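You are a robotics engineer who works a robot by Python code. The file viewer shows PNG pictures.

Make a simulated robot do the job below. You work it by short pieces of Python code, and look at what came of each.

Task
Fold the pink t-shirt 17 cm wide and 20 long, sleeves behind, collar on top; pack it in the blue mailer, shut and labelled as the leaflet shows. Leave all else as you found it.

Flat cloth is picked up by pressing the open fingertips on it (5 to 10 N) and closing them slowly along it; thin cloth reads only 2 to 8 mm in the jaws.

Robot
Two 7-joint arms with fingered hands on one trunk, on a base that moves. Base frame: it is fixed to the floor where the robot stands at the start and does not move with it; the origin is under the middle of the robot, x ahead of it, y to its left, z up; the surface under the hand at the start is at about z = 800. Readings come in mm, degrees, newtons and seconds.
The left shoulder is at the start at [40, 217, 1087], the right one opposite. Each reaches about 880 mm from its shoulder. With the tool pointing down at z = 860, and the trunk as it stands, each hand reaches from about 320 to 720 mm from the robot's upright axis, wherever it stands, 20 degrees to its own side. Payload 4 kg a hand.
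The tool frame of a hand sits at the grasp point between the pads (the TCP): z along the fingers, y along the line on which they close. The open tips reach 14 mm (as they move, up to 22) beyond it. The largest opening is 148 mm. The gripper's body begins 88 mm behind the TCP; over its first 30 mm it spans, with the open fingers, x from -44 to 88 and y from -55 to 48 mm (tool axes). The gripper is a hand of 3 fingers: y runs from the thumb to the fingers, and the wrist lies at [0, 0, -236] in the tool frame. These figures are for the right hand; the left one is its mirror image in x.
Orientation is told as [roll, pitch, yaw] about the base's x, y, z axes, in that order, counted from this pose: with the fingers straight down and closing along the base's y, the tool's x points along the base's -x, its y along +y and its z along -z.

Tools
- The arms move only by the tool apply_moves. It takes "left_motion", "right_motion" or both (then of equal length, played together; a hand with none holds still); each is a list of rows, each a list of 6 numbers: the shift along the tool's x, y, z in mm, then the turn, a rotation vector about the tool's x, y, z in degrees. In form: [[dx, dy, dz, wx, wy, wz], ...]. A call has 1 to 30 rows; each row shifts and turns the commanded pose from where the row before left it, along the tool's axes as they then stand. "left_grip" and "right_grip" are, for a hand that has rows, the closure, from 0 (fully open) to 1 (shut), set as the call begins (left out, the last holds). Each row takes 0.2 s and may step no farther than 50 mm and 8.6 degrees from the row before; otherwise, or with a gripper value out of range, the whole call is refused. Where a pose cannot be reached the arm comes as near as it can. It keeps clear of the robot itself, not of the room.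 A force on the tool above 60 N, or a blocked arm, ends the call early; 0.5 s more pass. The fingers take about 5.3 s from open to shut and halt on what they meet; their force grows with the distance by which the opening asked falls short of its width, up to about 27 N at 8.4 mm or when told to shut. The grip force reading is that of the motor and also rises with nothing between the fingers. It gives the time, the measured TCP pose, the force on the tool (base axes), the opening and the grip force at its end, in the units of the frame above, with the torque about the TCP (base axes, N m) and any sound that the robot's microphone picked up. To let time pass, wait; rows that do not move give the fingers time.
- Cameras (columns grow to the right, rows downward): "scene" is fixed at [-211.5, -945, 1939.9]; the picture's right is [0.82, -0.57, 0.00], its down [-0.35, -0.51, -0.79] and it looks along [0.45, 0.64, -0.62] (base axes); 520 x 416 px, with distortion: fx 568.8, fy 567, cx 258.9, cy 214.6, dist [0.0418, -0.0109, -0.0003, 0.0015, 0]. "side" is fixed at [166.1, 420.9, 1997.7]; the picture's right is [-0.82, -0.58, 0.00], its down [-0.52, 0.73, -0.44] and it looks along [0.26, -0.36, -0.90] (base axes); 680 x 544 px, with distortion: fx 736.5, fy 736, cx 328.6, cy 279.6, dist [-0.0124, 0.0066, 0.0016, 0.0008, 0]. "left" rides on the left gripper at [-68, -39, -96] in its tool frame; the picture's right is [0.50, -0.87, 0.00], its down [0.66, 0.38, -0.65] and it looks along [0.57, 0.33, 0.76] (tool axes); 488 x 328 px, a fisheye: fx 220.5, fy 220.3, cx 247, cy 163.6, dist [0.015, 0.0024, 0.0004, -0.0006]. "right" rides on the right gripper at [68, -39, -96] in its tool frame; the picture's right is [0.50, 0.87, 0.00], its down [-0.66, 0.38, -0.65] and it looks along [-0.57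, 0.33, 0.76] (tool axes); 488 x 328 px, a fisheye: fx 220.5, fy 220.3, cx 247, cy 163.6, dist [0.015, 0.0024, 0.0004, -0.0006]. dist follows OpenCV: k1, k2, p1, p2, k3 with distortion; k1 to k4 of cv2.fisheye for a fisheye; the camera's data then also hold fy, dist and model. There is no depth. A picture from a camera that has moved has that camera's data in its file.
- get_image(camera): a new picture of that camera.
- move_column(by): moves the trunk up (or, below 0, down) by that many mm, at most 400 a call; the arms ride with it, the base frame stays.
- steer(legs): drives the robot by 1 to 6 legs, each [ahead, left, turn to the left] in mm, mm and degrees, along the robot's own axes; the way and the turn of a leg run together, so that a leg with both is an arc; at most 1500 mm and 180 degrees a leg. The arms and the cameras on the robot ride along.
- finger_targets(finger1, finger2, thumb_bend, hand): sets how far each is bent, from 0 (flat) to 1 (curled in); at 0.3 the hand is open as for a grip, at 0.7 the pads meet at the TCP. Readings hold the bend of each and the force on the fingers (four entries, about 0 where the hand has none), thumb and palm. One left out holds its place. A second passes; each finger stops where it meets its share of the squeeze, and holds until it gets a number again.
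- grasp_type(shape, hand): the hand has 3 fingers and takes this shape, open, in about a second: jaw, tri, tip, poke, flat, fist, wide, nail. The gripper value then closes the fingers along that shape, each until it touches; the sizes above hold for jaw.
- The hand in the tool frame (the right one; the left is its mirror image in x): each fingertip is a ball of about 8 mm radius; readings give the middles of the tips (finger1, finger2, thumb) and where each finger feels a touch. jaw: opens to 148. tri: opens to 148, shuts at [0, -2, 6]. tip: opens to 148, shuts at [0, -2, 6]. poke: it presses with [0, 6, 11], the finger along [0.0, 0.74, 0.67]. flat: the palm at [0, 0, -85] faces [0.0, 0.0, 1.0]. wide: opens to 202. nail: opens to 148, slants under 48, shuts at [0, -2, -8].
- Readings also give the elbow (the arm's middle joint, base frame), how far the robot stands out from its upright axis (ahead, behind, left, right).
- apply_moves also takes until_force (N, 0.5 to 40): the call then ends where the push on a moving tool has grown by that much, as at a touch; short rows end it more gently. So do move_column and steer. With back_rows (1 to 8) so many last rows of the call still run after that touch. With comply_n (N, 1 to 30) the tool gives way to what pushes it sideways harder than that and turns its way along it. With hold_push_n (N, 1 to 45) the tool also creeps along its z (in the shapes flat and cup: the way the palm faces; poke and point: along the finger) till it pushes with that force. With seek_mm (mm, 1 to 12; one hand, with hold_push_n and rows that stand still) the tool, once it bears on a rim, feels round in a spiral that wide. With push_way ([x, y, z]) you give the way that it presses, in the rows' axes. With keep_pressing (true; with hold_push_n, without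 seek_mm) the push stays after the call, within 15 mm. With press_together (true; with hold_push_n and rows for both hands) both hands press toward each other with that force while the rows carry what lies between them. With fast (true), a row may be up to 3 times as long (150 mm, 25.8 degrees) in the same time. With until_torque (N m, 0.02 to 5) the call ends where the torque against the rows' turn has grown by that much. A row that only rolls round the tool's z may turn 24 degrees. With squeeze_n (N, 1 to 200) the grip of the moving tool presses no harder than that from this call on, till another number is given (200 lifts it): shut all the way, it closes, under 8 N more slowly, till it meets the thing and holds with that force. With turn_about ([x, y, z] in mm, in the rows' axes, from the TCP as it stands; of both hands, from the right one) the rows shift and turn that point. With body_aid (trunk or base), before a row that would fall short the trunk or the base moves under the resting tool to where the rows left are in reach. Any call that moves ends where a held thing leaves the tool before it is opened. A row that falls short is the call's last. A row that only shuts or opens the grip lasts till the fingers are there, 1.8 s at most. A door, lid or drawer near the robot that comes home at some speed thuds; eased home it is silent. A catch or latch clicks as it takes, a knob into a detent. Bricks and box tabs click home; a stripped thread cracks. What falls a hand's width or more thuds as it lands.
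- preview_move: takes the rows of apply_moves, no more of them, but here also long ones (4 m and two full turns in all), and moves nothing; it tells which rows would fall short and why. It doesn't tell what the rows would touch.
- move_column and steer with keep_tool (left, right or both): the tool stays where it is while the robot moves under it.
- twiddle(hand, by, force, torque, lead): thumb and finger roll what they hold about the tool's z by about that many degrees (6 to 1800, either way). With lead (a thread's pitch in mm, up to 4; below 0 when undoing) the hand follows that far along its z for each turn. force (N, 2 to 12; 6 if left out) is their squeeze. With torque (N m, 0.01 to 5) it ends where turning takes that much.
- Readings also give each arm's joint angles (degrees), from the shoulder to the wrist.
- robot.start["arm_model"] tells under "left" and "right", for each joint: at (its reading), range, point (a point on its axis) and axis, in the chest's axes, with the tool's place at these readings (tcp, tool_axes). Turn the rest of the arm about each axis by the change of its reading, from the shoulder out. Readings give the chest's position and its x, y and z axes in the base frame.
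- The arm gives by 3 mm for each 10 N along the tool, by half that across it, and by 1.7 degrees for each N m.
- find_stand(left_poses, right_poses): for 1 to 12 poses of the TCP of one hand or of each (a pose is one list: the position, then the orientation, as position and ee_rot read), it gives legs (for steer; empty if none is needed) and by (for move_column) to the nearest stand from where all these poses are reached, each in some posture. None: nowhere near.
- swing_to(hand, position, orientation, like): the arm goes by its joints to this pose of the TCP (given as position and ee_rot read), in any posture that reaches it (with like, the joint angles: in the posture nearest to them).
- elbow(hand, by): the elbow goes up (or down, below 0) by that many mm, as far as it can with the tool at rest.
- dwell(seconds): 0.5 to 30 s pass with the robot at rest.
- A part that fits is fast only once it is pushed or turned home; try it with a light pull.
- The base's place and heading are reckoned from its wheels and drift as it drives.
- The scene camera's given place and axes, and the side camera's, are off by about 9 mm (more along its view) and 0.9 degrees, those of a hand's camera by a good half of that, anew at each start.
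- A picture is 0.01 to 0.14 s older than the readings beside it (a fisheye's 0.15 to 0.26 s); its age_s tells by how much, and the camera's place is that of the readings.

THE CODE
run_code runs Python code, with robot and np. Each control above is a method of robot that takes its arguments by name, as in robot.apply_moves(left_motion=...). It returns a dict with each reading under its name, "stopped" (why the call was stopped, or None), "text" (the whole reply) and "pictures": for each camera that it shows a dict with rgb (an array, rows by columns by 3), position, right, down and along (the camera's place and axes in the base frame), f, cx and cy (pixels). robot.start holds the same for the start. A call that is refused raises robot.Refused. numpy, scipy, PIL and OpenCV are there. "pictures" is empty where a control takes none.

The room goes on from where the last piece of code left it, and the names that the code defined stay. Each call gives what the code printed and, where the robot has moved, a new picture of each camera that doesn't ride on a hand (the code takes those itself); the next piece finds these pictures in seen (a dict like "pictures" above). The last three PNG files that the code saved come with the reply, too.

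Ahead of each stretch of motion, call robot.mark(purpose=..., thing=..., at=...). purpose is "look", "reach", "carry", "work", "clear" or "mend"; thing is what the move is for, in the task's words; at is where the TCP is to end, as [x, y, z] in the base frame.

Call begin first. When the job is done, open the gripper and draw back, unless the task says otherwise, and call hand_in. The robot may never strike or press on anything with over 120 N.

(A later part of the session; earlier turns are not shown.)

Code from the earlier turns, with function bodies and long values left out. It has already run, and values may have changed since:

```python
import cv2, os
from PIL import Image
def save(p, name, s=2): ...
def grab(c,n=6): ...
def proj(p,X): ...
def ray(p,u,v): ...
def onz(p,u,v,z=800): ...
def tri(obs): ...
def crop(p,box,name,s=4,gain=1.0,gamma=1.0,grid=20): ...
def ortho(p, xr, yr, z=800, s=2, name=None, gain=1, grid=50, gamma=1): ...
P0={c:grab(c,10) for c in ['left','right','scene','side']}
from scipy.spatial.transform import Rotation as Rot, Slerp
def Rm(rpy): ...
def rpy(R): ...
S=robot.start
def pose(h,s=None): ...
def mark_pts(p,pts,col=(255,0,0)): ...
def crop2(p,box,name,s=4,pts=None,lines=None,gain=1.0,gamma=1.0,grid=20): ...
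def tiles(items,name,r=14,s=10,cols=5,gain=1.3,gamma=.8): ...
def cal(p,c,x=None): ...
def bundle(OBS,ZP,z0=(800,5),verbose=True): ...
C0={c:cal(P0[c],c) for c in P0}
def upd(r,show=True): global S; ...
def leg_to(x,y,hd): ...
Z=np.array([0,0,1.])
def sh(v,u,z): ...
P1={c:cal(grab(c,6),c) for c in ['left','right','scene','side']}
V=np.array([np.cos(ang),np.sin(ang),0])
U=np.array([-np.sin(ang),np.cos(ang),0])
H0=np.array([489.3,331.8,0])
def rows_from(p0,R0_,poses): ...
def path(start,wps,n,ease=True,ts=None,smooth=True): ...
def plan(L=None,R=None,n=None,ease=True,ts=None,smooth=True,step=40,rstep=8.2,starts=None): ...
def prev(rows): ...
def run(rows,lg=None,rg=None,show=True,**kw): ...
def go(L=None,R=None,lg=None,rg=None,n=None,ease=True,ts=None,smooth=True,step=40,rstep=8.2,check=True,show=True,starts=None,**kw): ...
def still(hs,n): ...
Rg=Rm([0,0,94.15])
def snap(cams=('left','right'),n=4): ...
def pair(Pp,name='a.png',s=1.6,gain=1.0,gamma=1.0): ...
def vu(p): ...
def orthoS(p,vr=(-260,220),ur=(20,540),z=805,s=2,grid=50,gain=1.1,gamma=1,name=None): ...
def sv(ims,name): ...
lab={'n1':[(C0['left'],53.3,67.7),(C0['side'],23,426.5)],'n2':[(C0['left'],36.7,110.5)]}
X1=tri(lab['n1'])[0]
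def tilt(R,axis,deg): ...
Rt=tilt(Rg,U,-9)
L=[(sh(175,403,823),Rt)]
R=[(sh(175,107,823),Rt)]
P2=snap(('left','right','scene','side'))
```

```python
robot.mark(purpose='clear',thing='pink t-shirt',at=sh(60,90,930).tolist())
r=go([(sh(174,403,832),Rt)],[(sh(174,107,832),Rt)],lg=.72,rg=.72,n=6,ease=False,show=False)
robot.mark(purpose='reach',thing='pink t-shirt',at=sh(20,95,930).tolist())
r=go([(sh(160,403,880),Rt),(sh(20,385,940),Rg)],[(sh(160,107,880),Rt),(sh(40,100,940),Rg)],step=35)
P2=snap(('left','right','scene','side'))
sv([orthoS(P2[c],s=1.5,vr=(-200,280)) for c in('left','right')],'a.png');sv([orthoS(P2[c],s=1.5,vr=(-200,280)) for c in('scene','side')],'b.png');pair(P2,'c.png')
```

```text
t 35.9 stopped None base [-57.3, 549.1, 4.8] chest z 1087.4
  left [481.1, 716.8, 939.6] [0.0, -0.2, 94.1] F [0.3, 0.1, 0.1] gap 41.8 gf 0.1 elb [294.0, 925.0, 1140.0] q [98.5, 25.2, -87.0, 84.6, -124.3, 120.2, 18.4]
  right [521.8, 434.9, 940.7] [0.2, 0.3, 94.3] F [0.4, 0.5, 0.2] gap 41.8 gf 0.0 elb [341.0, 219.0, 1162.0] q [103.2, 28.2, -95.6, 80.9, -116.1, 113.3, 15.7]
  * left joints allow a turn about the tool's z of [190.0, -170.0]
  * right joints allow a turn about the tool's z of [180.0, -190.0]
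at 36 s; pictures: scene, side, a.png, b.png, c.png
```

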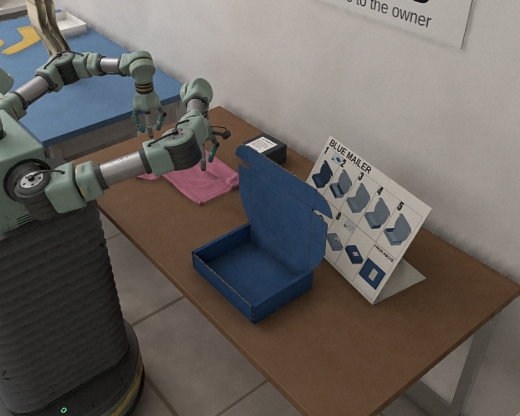

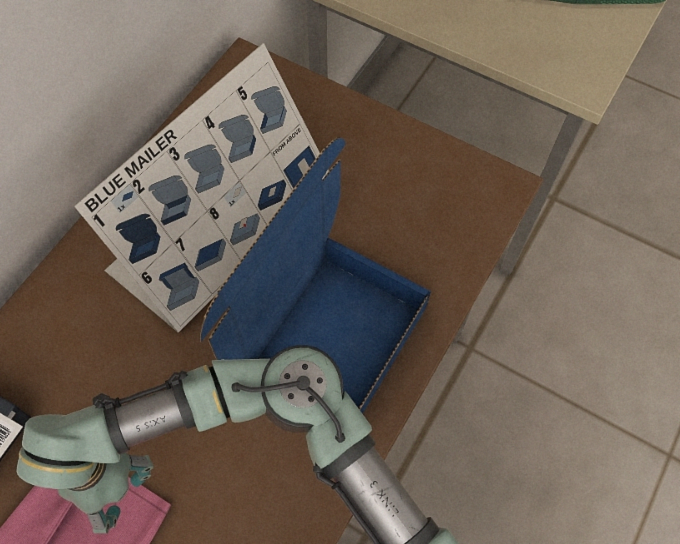

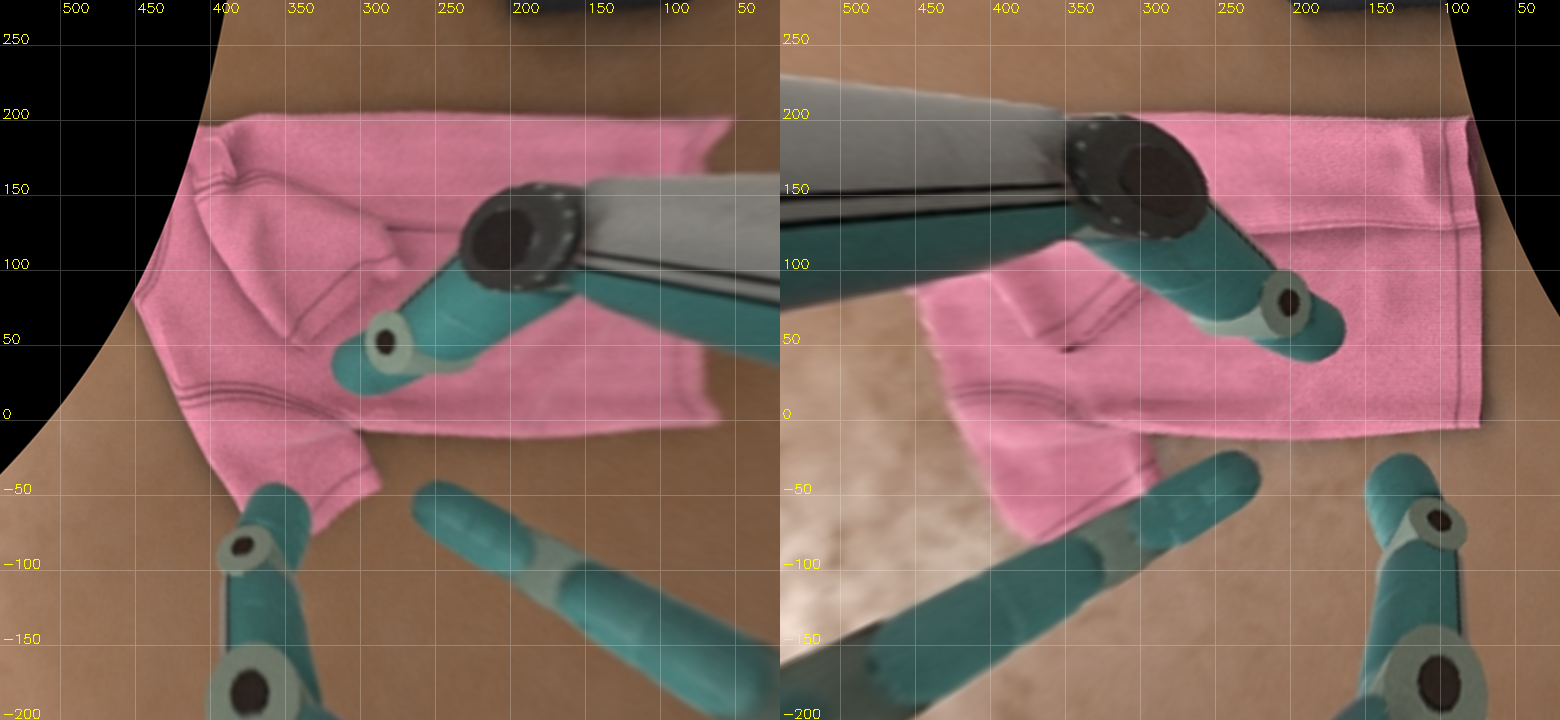

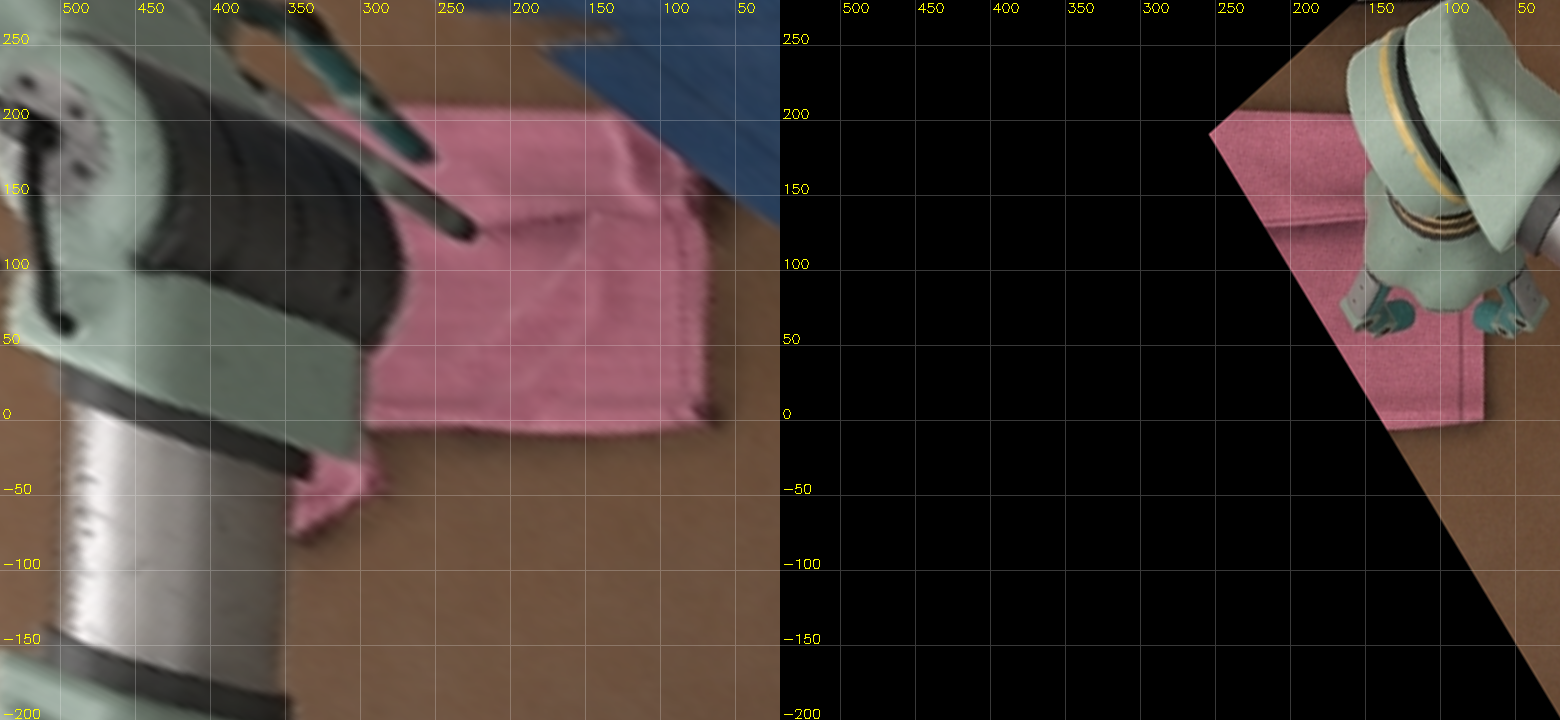

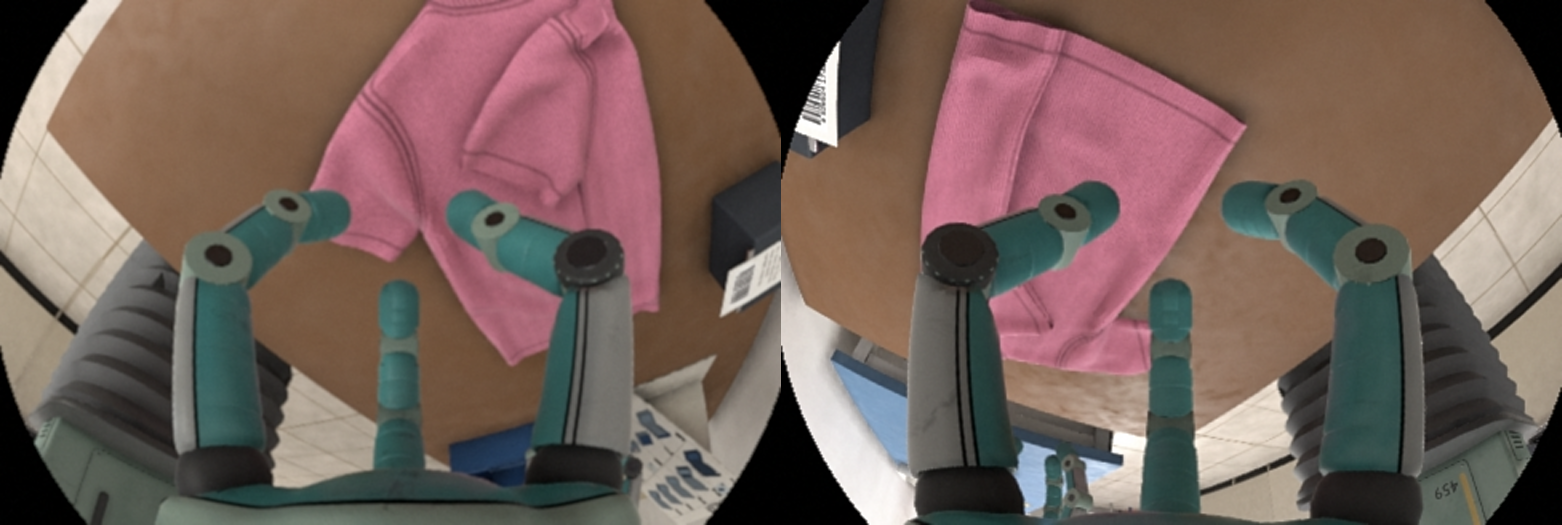

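```python
P3=snap(('left','right','scene','side'),8)
crop(P3['right'],(70,0,320,250),'a.png',5,1.1,1.2)
crop(P3['left'],(170,0,430,250),'b.png',5,1.1,1.2)
crop(P3['scene'],(130,140,260,220),'c.png',10,1.2,1.2)
```

```text
at 36 s; pictures: a.png, b.png, c.png
```

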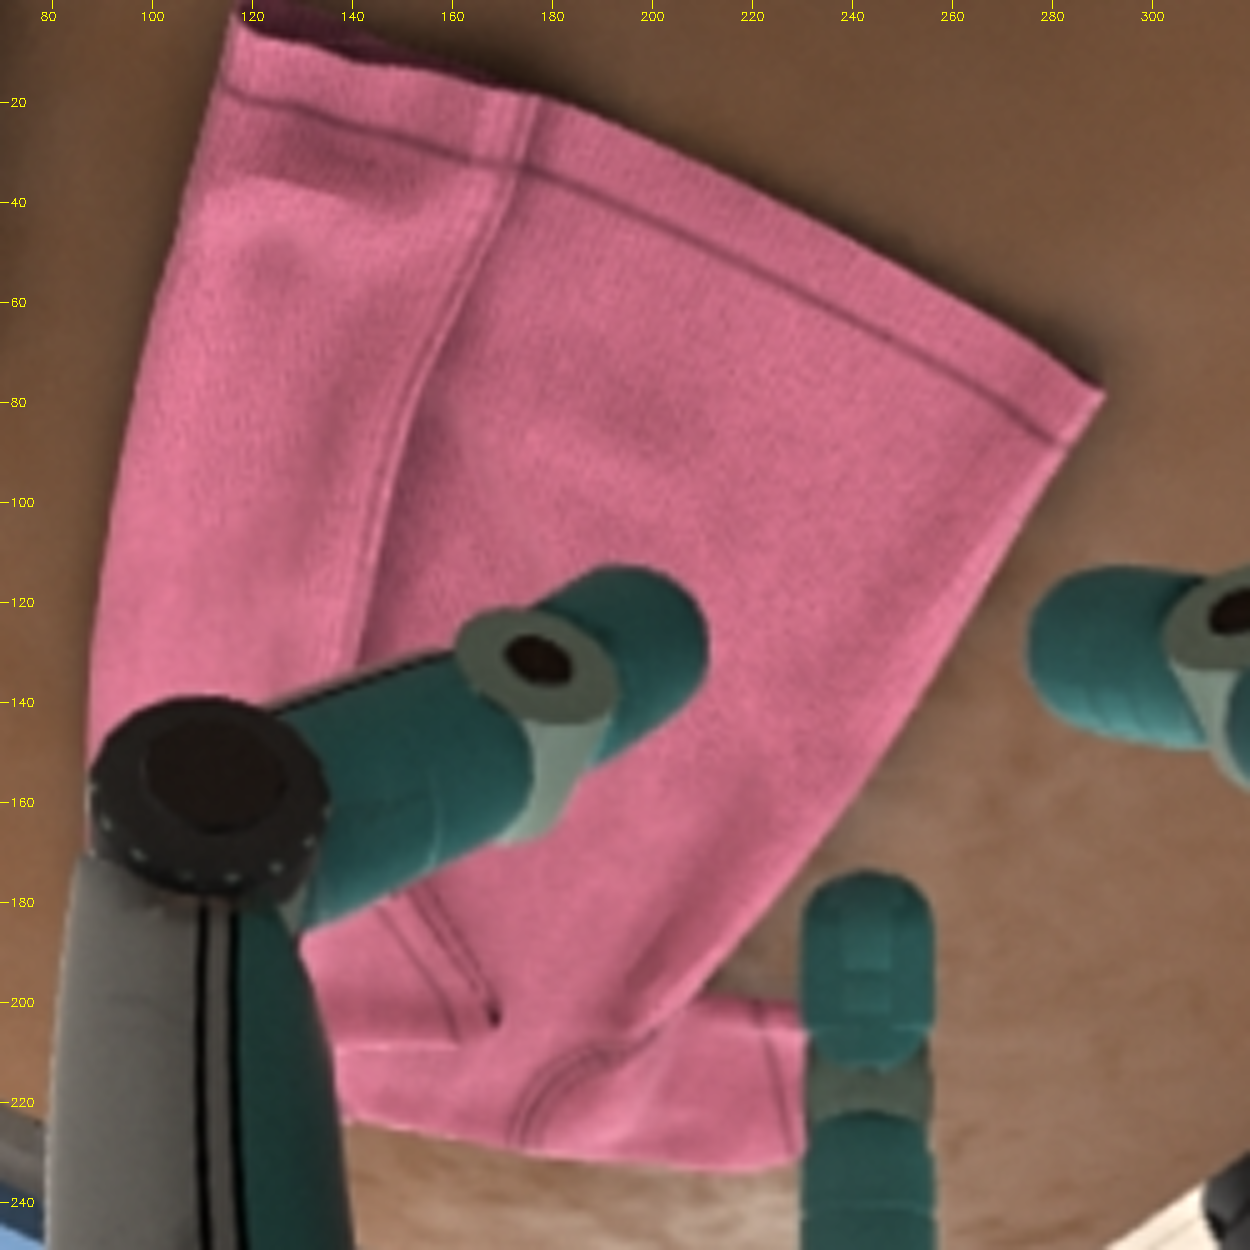

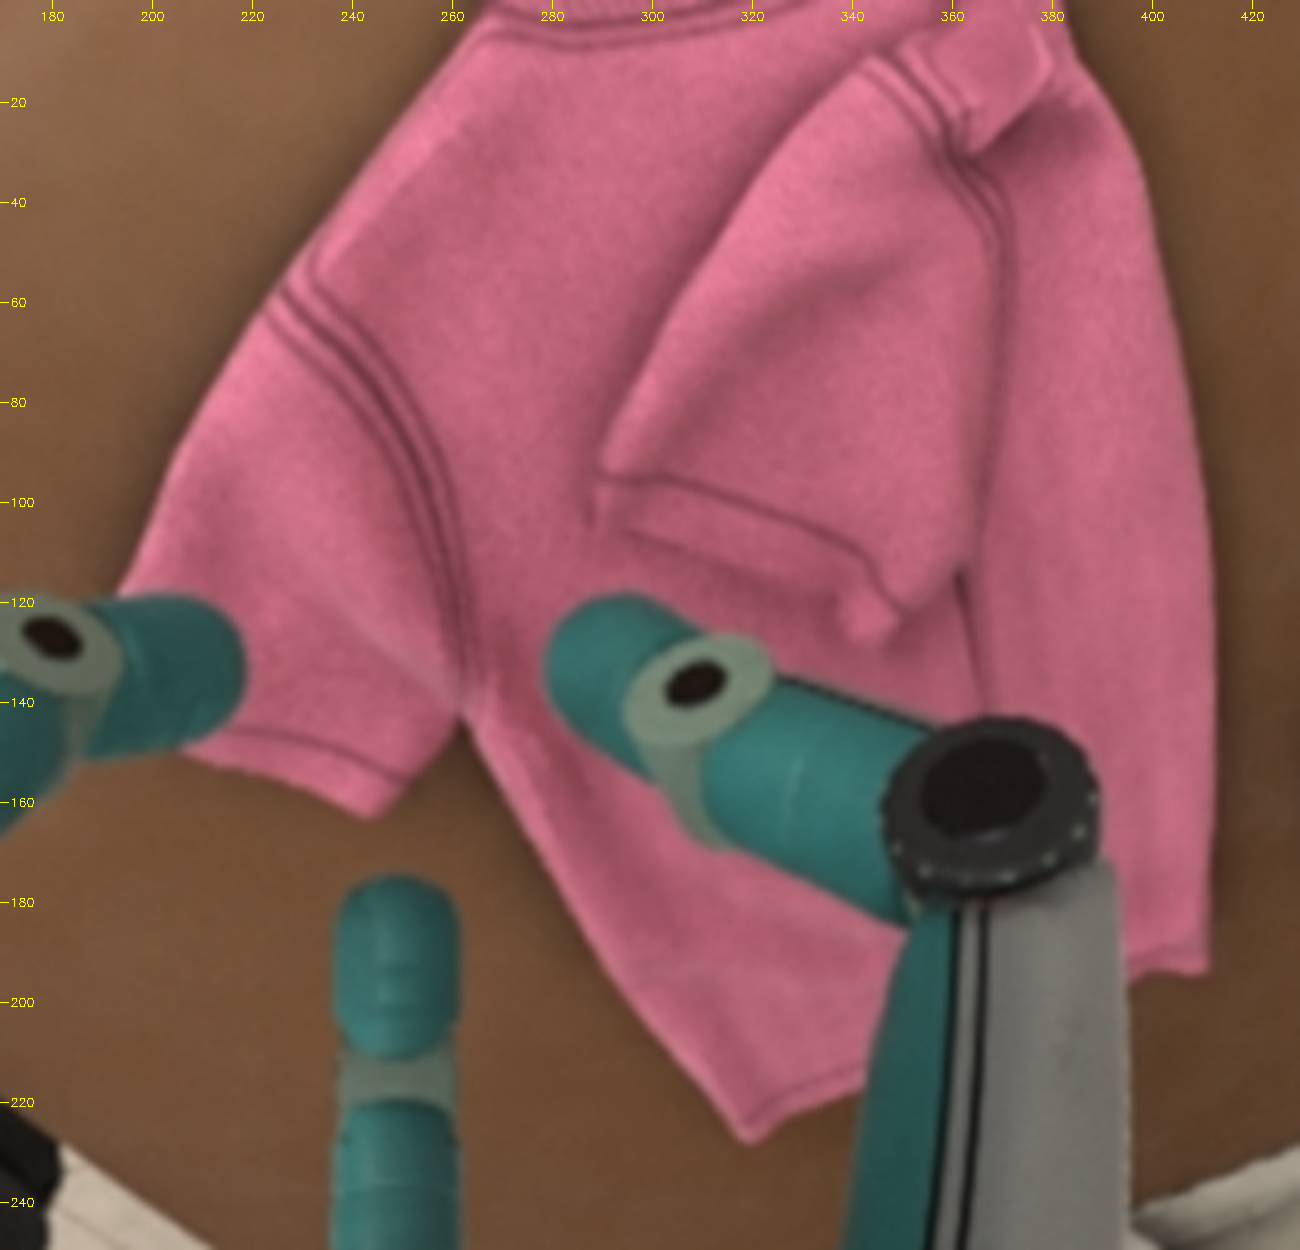

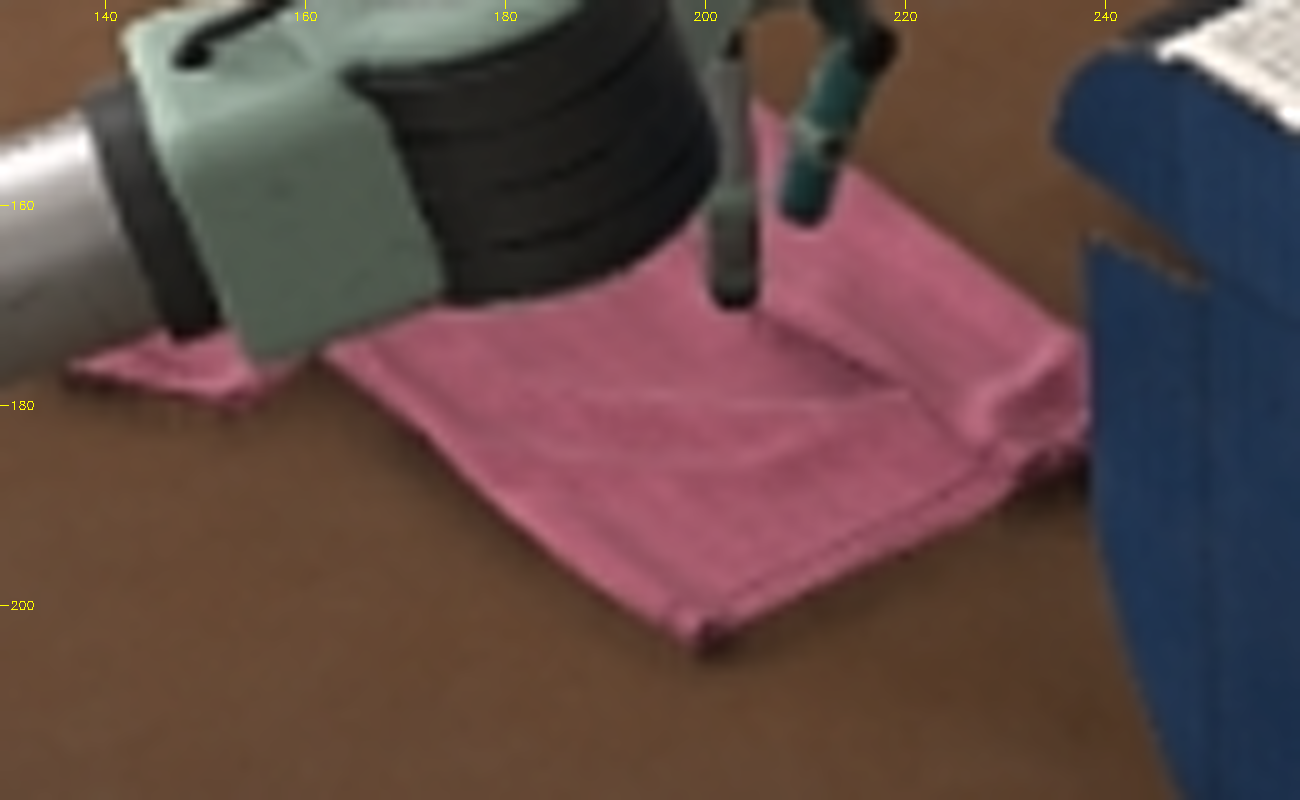

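```python
def T(P,**k):
    X,e=tri([(P[c],*uv) for c,uv in k.items()]);return vu(X),e
print('hem near top',T(P3,right=(290.5,78),left=(319.5,228),scene=(199.5,202)))
print('far fold top',T(P3,right=(117,4),left=(411,194)))
print('flap hem corner',T(P3,right=(177,18.5),scene=(229,185.5)))
print('flap sleeve tip',T(P3,right=(169,204),left=(288,104)))
print('near sleeve lower',T(P3,left=(243.5,163),scene=(153,179),right=(231,200)))
print('near armhole top',T(P3,left=(226,57),right=(174,229)))
print('near armpit',T(P3,left=(262,142),right=(197,205)))
print('tip',vu(onz(P3['scene'],136,176,805)))
```

```text
hem near top (array([3.000e-01, 7.170e+01, 8.117e+02]), [2.2, 1.1, 1.4])
far fold top (array([192.5,  79. , 820.8]), [0.1, 0.1])
flap hem corner (array([125.8,  72. , 820.6]), [1.5, 1.5])
flap sleeve tip (array([ 47.2, 341.3, 810.8]), [0.5, 0.5])
near sleeve lower (array([-43.3, 287. , 805.7]), [0.8, 3.1, 3.5])
near armhole top (array([ 15.4, 421.7, 806.7]), [0.3, 0.3])
near armpit (array([  1.6, 312.7, 815.4]), [3.6, 3.6])
tip [-77.3 347.7 805. ]
at 36 s; pictures: none, as the robot has not moved
```

```python
robot.mark(purpose='reach',thing='pink t-shirt',at=sh(1,100,817).tolist())
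r=go([(sh(-52,348,860),Rg),(sh(-57,345,819),Rg)],[(sh(2,100,860),Rg),(sh(1,100,819),Rg)],step=30)
r=run(still(['left','right'],4),hold_push_n=6,show=False)
P2=snap();pair(P2,'b.png')
# close; tool -y is +v, thumb stays where it is
rows={h:[[0,-2.6,0,0,0,0]]*7+[[0,0,0,0,0,0]]*2 for h in('left','right')}
r=run(rows,lg=1,rg=1,hold_push_n=6)
print(vu(S['left_position']),vu(S['right_position']),S['left_fingertips'],S['right_fingertips'])
P2=snap();pair(P2)
```

```text
t 38.1 stopped None base [-57.3, 549.1, 4.8] chest z 1087.4
  left [407.7, 671.2, 819.4] [-0.2, 0.0, 94.1] F [0.2, 0.0, 0.7] gap 41.8 gf 0.1 elb [294.0, 929.0, 1052.0] q [83.5, 25.9, -86.6, 104.4, -132.6, 112.1, 41.0]
  right [482.9, 431.8, 818.4] [-0.1, 0.0, 94.2] F [0.5, 0.4, -0.2] gap 41.8 gf 0.1 elb [338.0, 191.0, 1084.0] q [89.7, 33.0, -95.2, 94.4, -122.7, 101.9, 30.4]
  * left joints allow a turn about the tool's z of [220.0, -150.0]
  * right joints allow a turn about the tool's z of [170.0, -210.0]
t 41.7 stopped None base [-57.3, 549.1, 4.8] chest z 1087.4
  left [426.0, 672.1, 817.3] [-0.3, 0.1, 94.2] F [-0.2, -0.4, 7.6] gap 0.0 gf 26.8 elb [297.0, 923.0, 1052.0] q [83.7, 24.9, -87.0, 99.6, -132.0, 110.9, 38.0]
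  right [501.5, 434.3, 816.3] [-0.1, -0.4, 94.1] F [-0.4, 0.2, 6.7] gap 0.0 gf 27.0 elb [343.0, 201.0, 1082.0] q [89.4, 31.2, -95.2, 88.8, -121.7, 101.1, 27.0]
  * left_mean force [-0.7, -0.24, 8.13]
  * right_mean force [-0.87, 0.04, 7.28]
  * left joints allow a turn about the tool's z of [220.0, -150.0]
  * right joints allow a turn about the tool's z of [170.0, -200.0]
[-38.5 344.  817.3] [ 19.6 101.3 816.3] [[-9.2, 4.6, 5.7], [8.0, 5.8, 7.9], [0.1, -7.8, 6.9]] [[7.1, 5.9, 6.7], [-8.3, 3.3, 5.9], [0.2, -7.6, 5.8]]
at 42 s; pictures: scene, side, b.png, a.png
```

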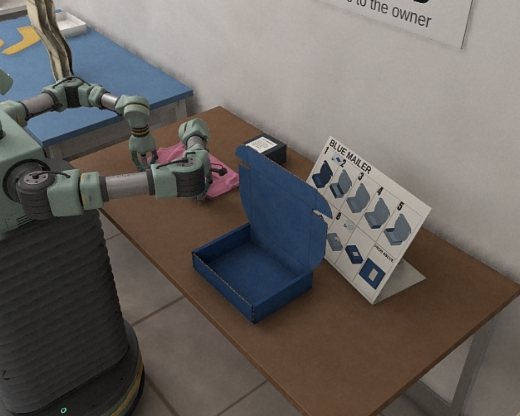

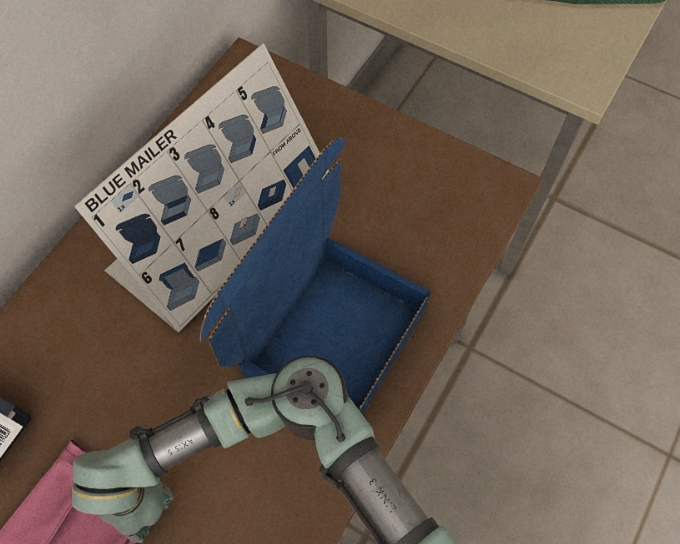

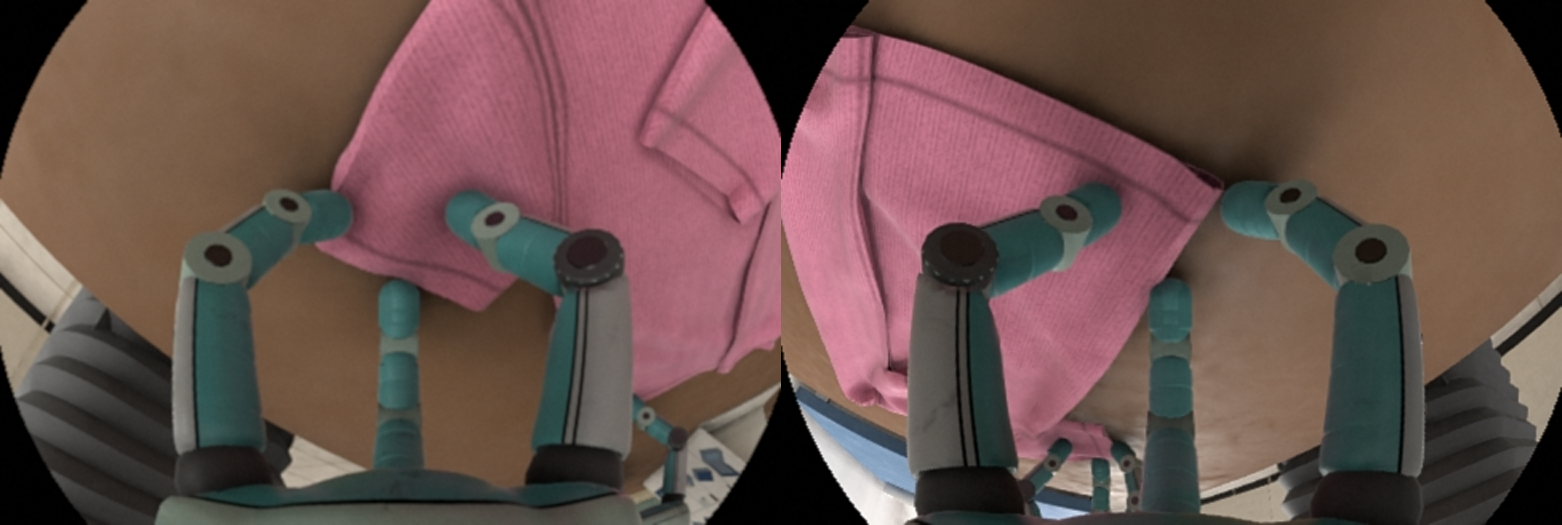

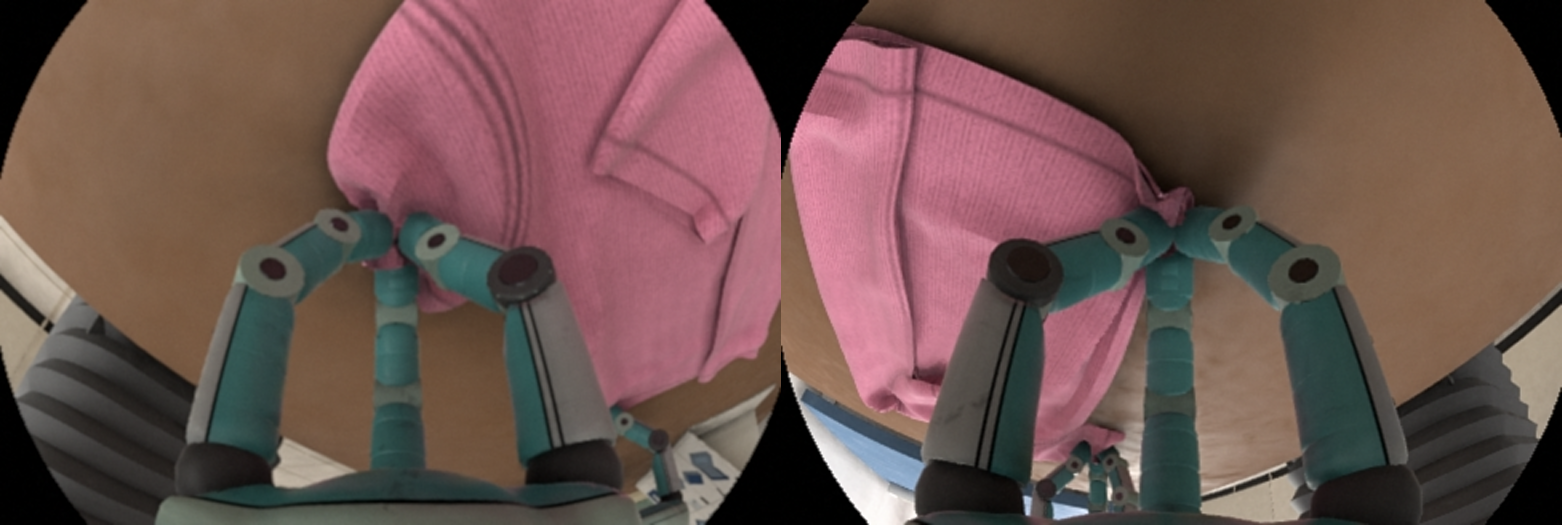

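```python
robot.mark(purpose='work',thing='pink t-shirt',at=sh(75,101,835).tolist())
r=go([(sh(-22,344,848),Rg),(sh(30,344,872),Rg)],[(sh(24,101,834),Rg),(sh(44,101,850),Rg)],step=14)
P2=snap(('left','right','scene','side'));pair(P2)
sv([orthoS(P2[c],s=1.5,vr=(-100,280)) for c in('left','right')],'b.png')
crop(P2['scene'],(130,130,260,220),'c.png',8,1.2,1.2)
```

```text
t 44.0 stopped None base [-57.3, 549.1, 4.8] chest z 1087.4
  left [494.3, 677.6, 869.0] [0.2, 0.0, 94.2] F [-0.1, -0.6, 0.8] gap 0.0 gf 26.8 elb [311.0, 893.0, 1096.0] q [91.2, 19.8, -88.1, 81.1, -126.3, 112.8, 23.8]
  right [525.7, 434.5, 846.5] [0.1, 0.3, 94.2] F [0.1, 0.7, -0.4] gap 0.0 gf 26.8 elb [348.0, 216.0, 1104.0] q [93.2, 28.7, -96.0, 82.2, -119.6, 104.1, 21.2]
  * left joints allow a turn about the tool's z of [200.0, -170.0]
  * right joints allow a turn about the tool's z of [170.0, -190.0]
at 44 s; pictures: scene, side, a.png, b.png, c.png
```

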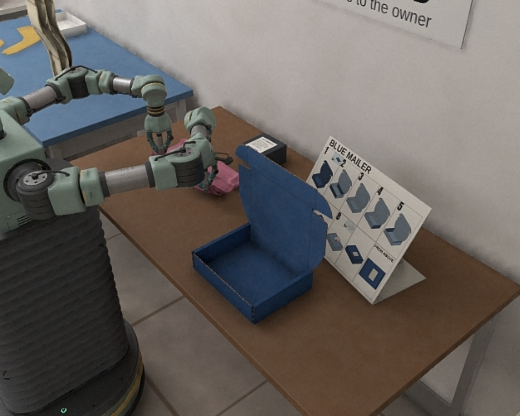

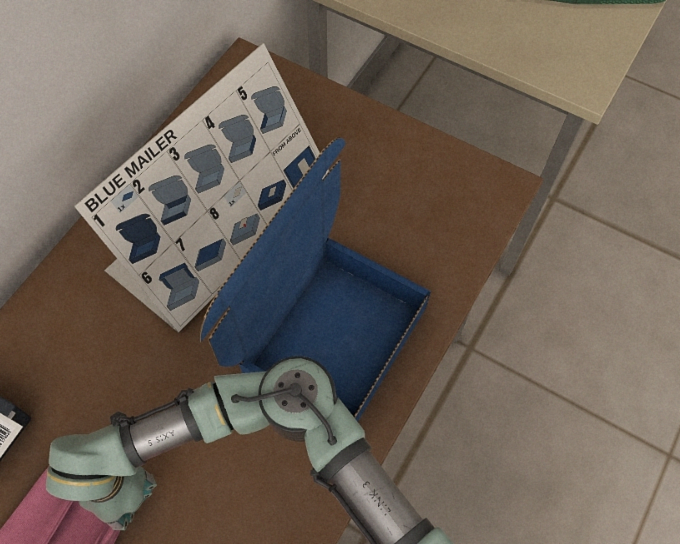

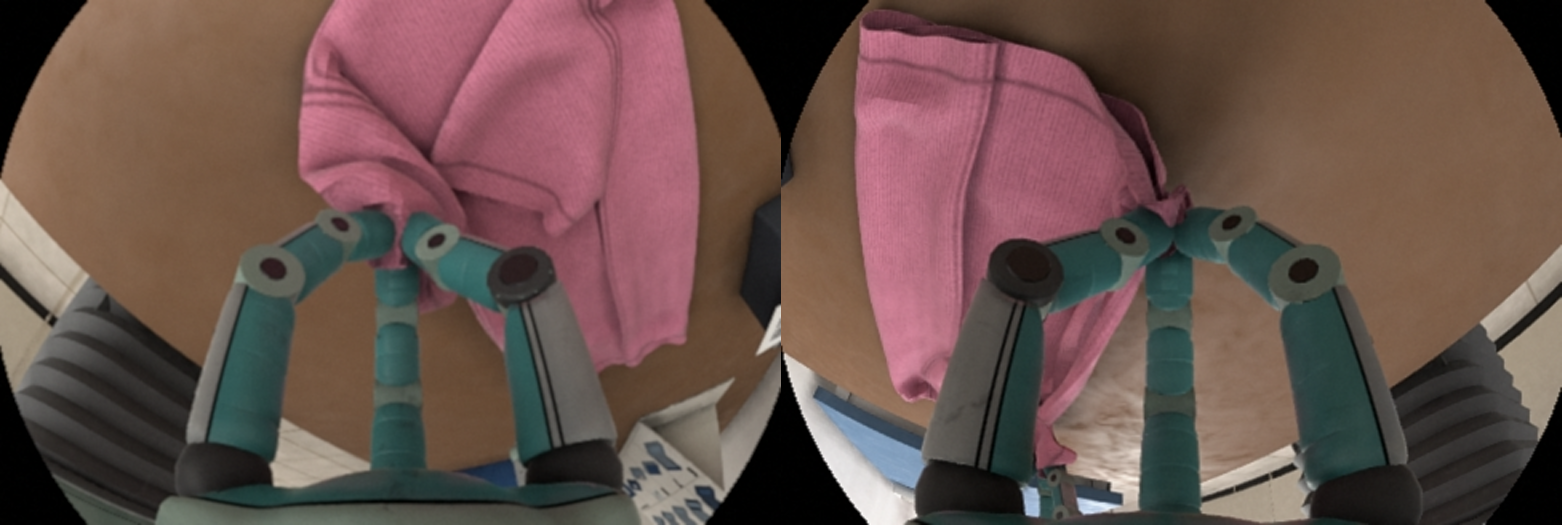

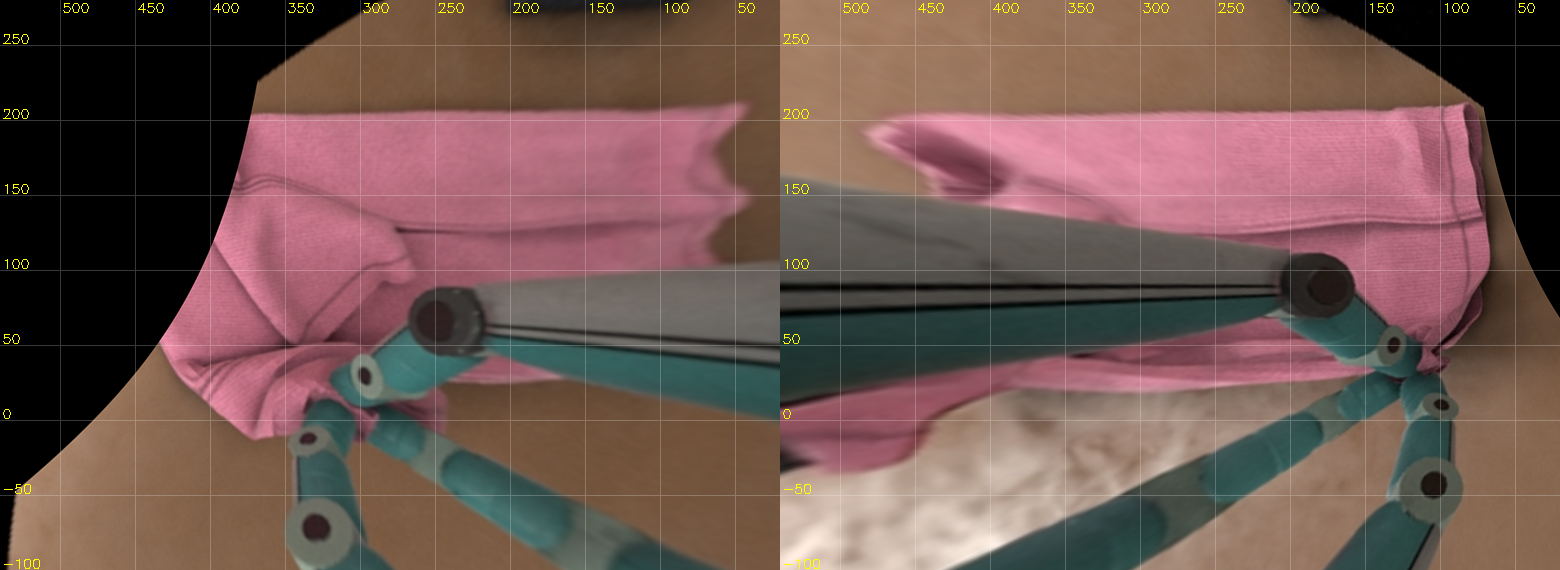

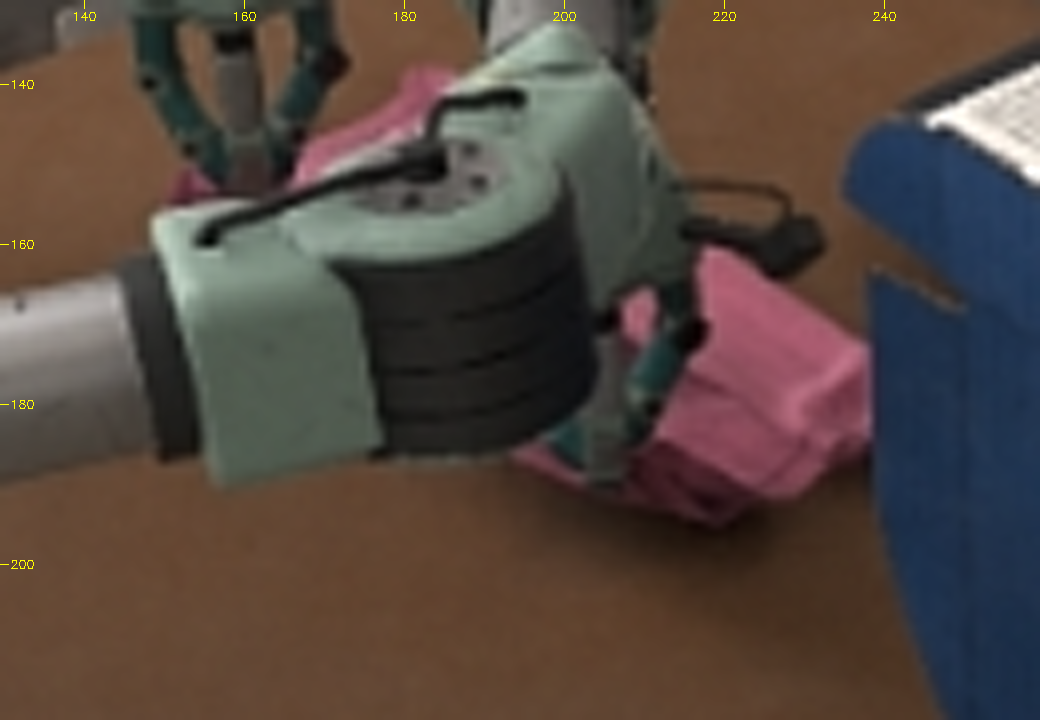

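```python
L=[(sh(65,344,872),tilt(Rg,U,9)),(sh(100,344,844),tilt(Rg,U,14))]
R=[(sh(60,101,854),tilt(Rg,U,12)),(sh(80,101,840),tilt(Rg,U,18))]
r=go(L,R,step=12)
P2=snap(('left','right','scene','side'));pair(P2)
sv([orthoS(P2[c],s=1.5,vr=(-100,280),z=812) for c in('left','right')],'b.png')
crop(P2['scene'],(130,130,260,220),'c.png',8,1.2,1.2)
```

```text
left hand would fall short: row 8, 9 (row 8: the arm is stretched; short by 7.0 mm and 1.0 degrees; no clear posture reaches the last pose from here; it does with the base 100.0 mm ahead and 0.0 to the left; it does with the tool turned by [1.0, -15.0, 0.0] degrees about the base axes; with body_aid the robot looks for a place from which the rows are in reach)
left fingertips at the last pose, as now bent (base frame): [[557.0, 691.0, 839.0], [557.0, 674.0, 837.0], [570.0, 683.0, 835.0]]
right fingertips at the last pose, as now bent (base frame): [[555.0, 431.0, 835.0], [556.0, 447.0, 836.0], [568.0, 439.0, 832.0]]
Traceback (most recent call last):
  File "code23", line 4, in <module>
    r=go(L,R,step=12)
  File "code9", line 54, in go
    if 'every row is in reach' not in t: print(t);raise Exception('not in reach')
                                                  ^^^^^^^^^^^^^^^^^^^^^^^^^^^^^^^
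Exception: not in reach
at 44 s; pictures: scene, side
```

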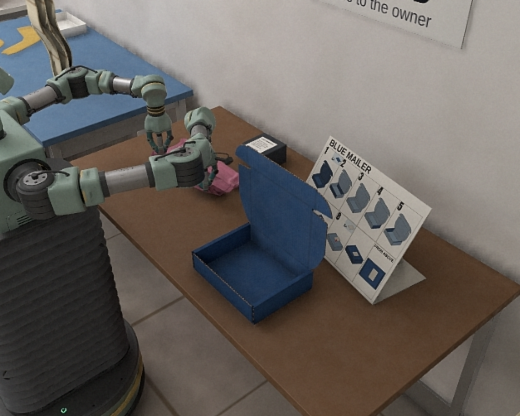

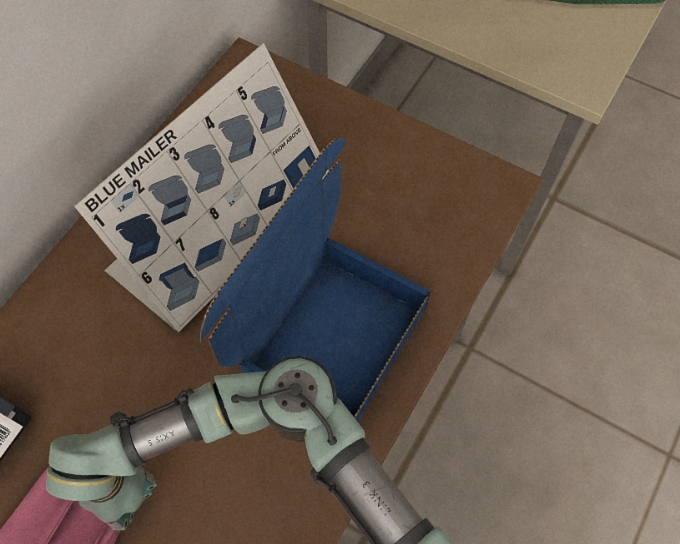

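```python
C0={c:cal(P0[c],c) for c in P0}
for z in [850,900,950,1000]:
    print(z,onz(C0['side'],445,380,z).round(),onz(C0['side'],475,335,z).round(),onz(C0['scene'],180,262,z).round(),onz(C0['scene'],198,285,z).round())
for uv in[(350,527),(540,178)]: print(onz(C0['side'],*uv,800).round(),vu(onz(C0['side'],*uv,800)))
print(vu([-57.3,549.1,0]))
crop(P2['scene'],(0,130,260,416),'a.png',4,1.6,.8)
crop(P1['left'],(200,100,488,328),'b.png',4,1.6,.8)
```

```text
850 [235.  -4. 850.] [ 235. -100.  850.] [276. 149. 850.] [271.  42. 850.]
900 [232.  15. 900.] [232. -77. 900.] [254.  99. 900.] [249.  -3. 900.]
950 [229.  34. 950.] [229. -55. 950.] [231.  49. 950.] [227. -48. 950.]
1000 [ 226.   52. 1000.] [ 226.  -32. 1000.] [ 209.   -1. 1000.] [ 205.  -93. 1000.]
[235. 268. 800.] [-258.3  -45.   800. ]
[ 300. -483.  800.] [-247.9 -798.8  800. ]
[-529.4  256.3    0. ]
at 44 s; pictures: a.png, b.png
```

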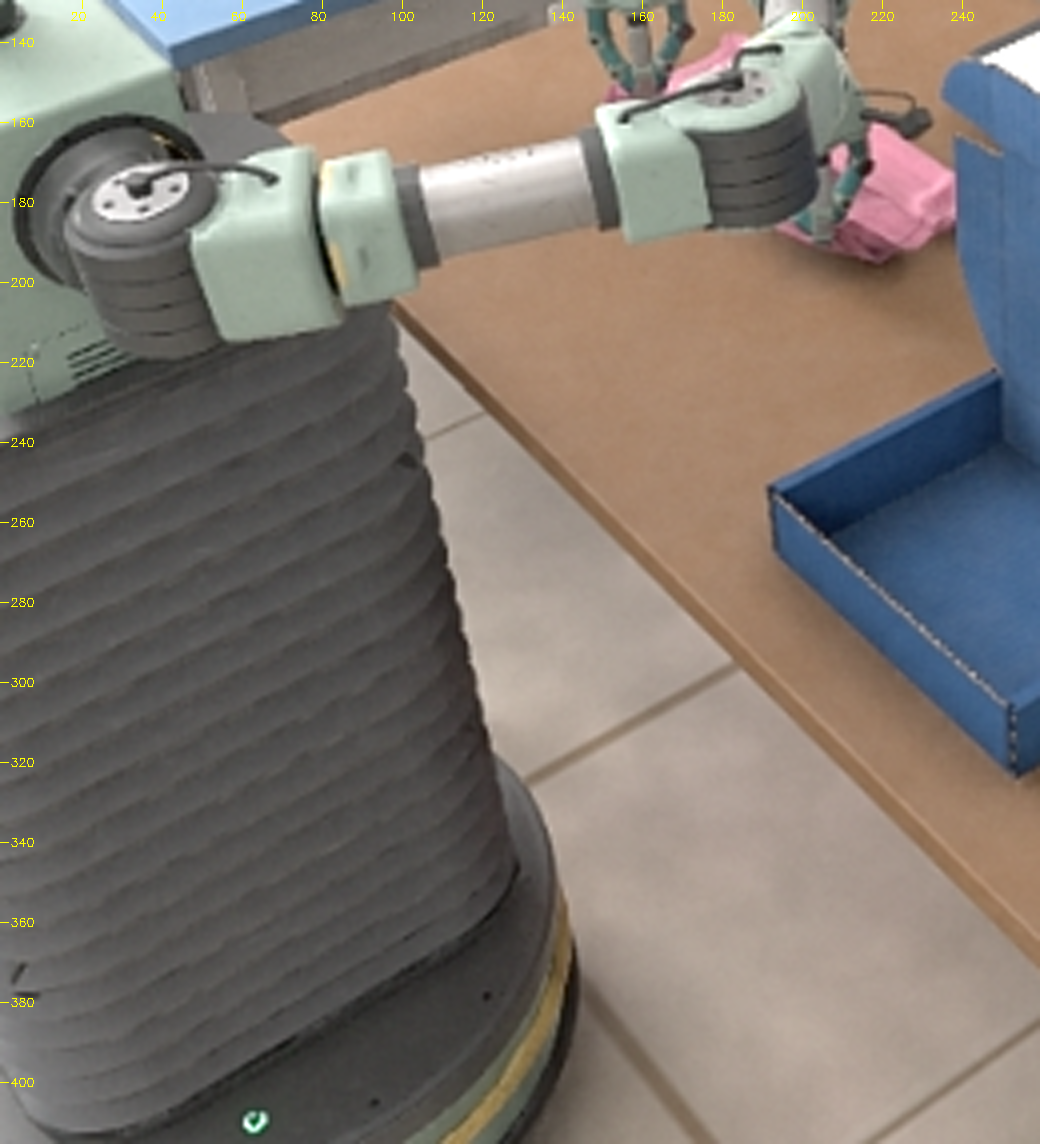

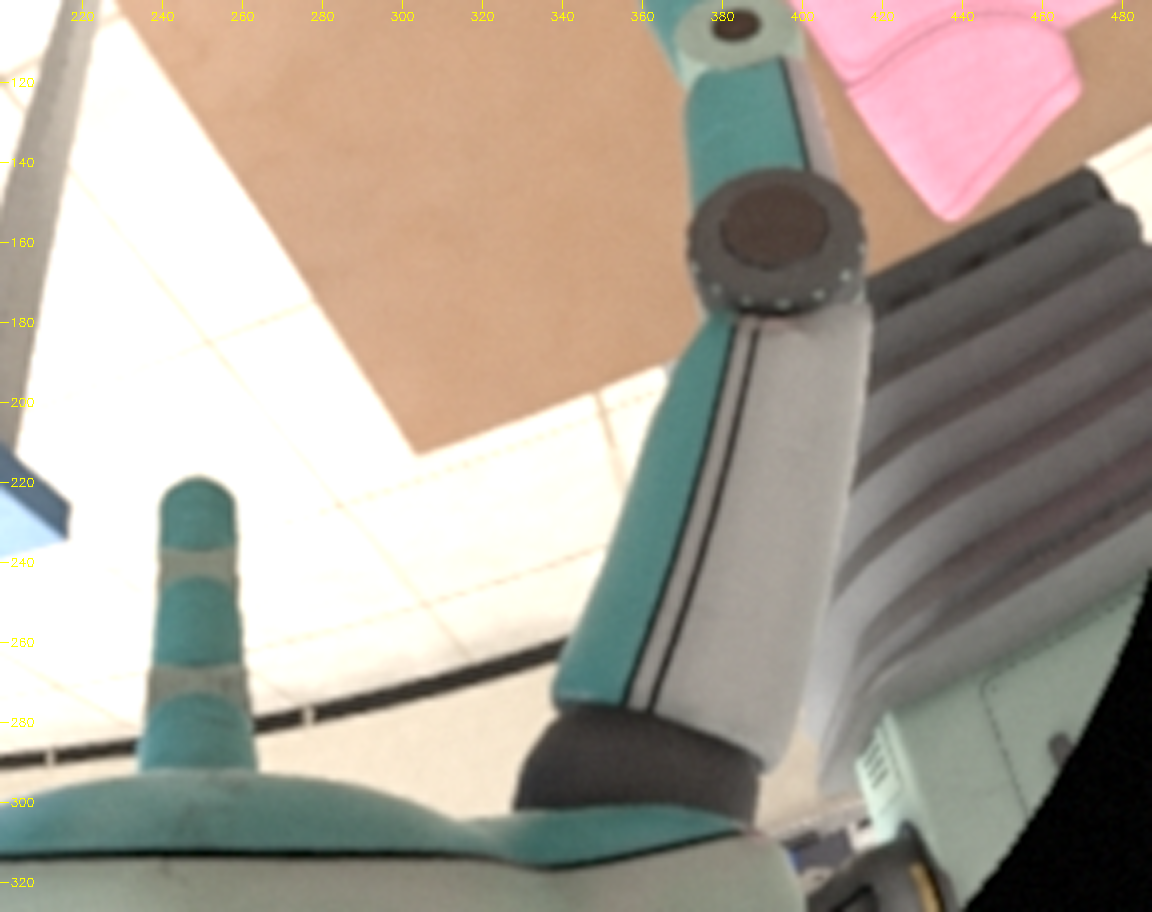

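```python
L=[(sh(65,344,872),tilt(Rg,U,8)),(sh(100,344,844),tilt(Rg,U,10))]
R=[(sh(60,101,854),tilt(Rg,U,12)),(sh(80,101,840),tilt(Rg,U,17))]
r=go(L,R,step=12)
P2=snap(('left','right','scene','side'));pair(P2)
sv([orthoS(P2[c],s=1.5,vr=(-100,280),z=812) for c in('left','right')],'b.png')
crop(P2['scene'],(130,130,260,220),'c.png',8,1.2,1.2)
```

```text
t 47.3 stopped None base [-57.3, 549.1, 4.8] chest z 1087.4
  left [567.5, 681.2, 843.7] [9.8, -0.2, 94.1] F [0.1, 0.5, 0.5] gap 0.0 gf 26.9 elb [333.0, 760.0, 1089.0] q [90.8, -1.4, -97.6, 25.6, -118.6, 118.3, -13.6]
  right [562.1, 439.1, 840.1] [17.0, -0.1, 94.1] F [0.5, 0.9, 0.0] gap 0.0 gf 26.7 elb [369.0, 334.0, 1097.0] q [92.8, 9.7, -106.8, 35.4, -109.5, 121.2, -16.4]
  * left joints allow a turn about the tool's z of [160.0, -200.0]
  * right joints allow a turn about the tool's z of [190.0, -150.0]
at 47 s; pictures: scene, side, a.png, b.png, c.png
```

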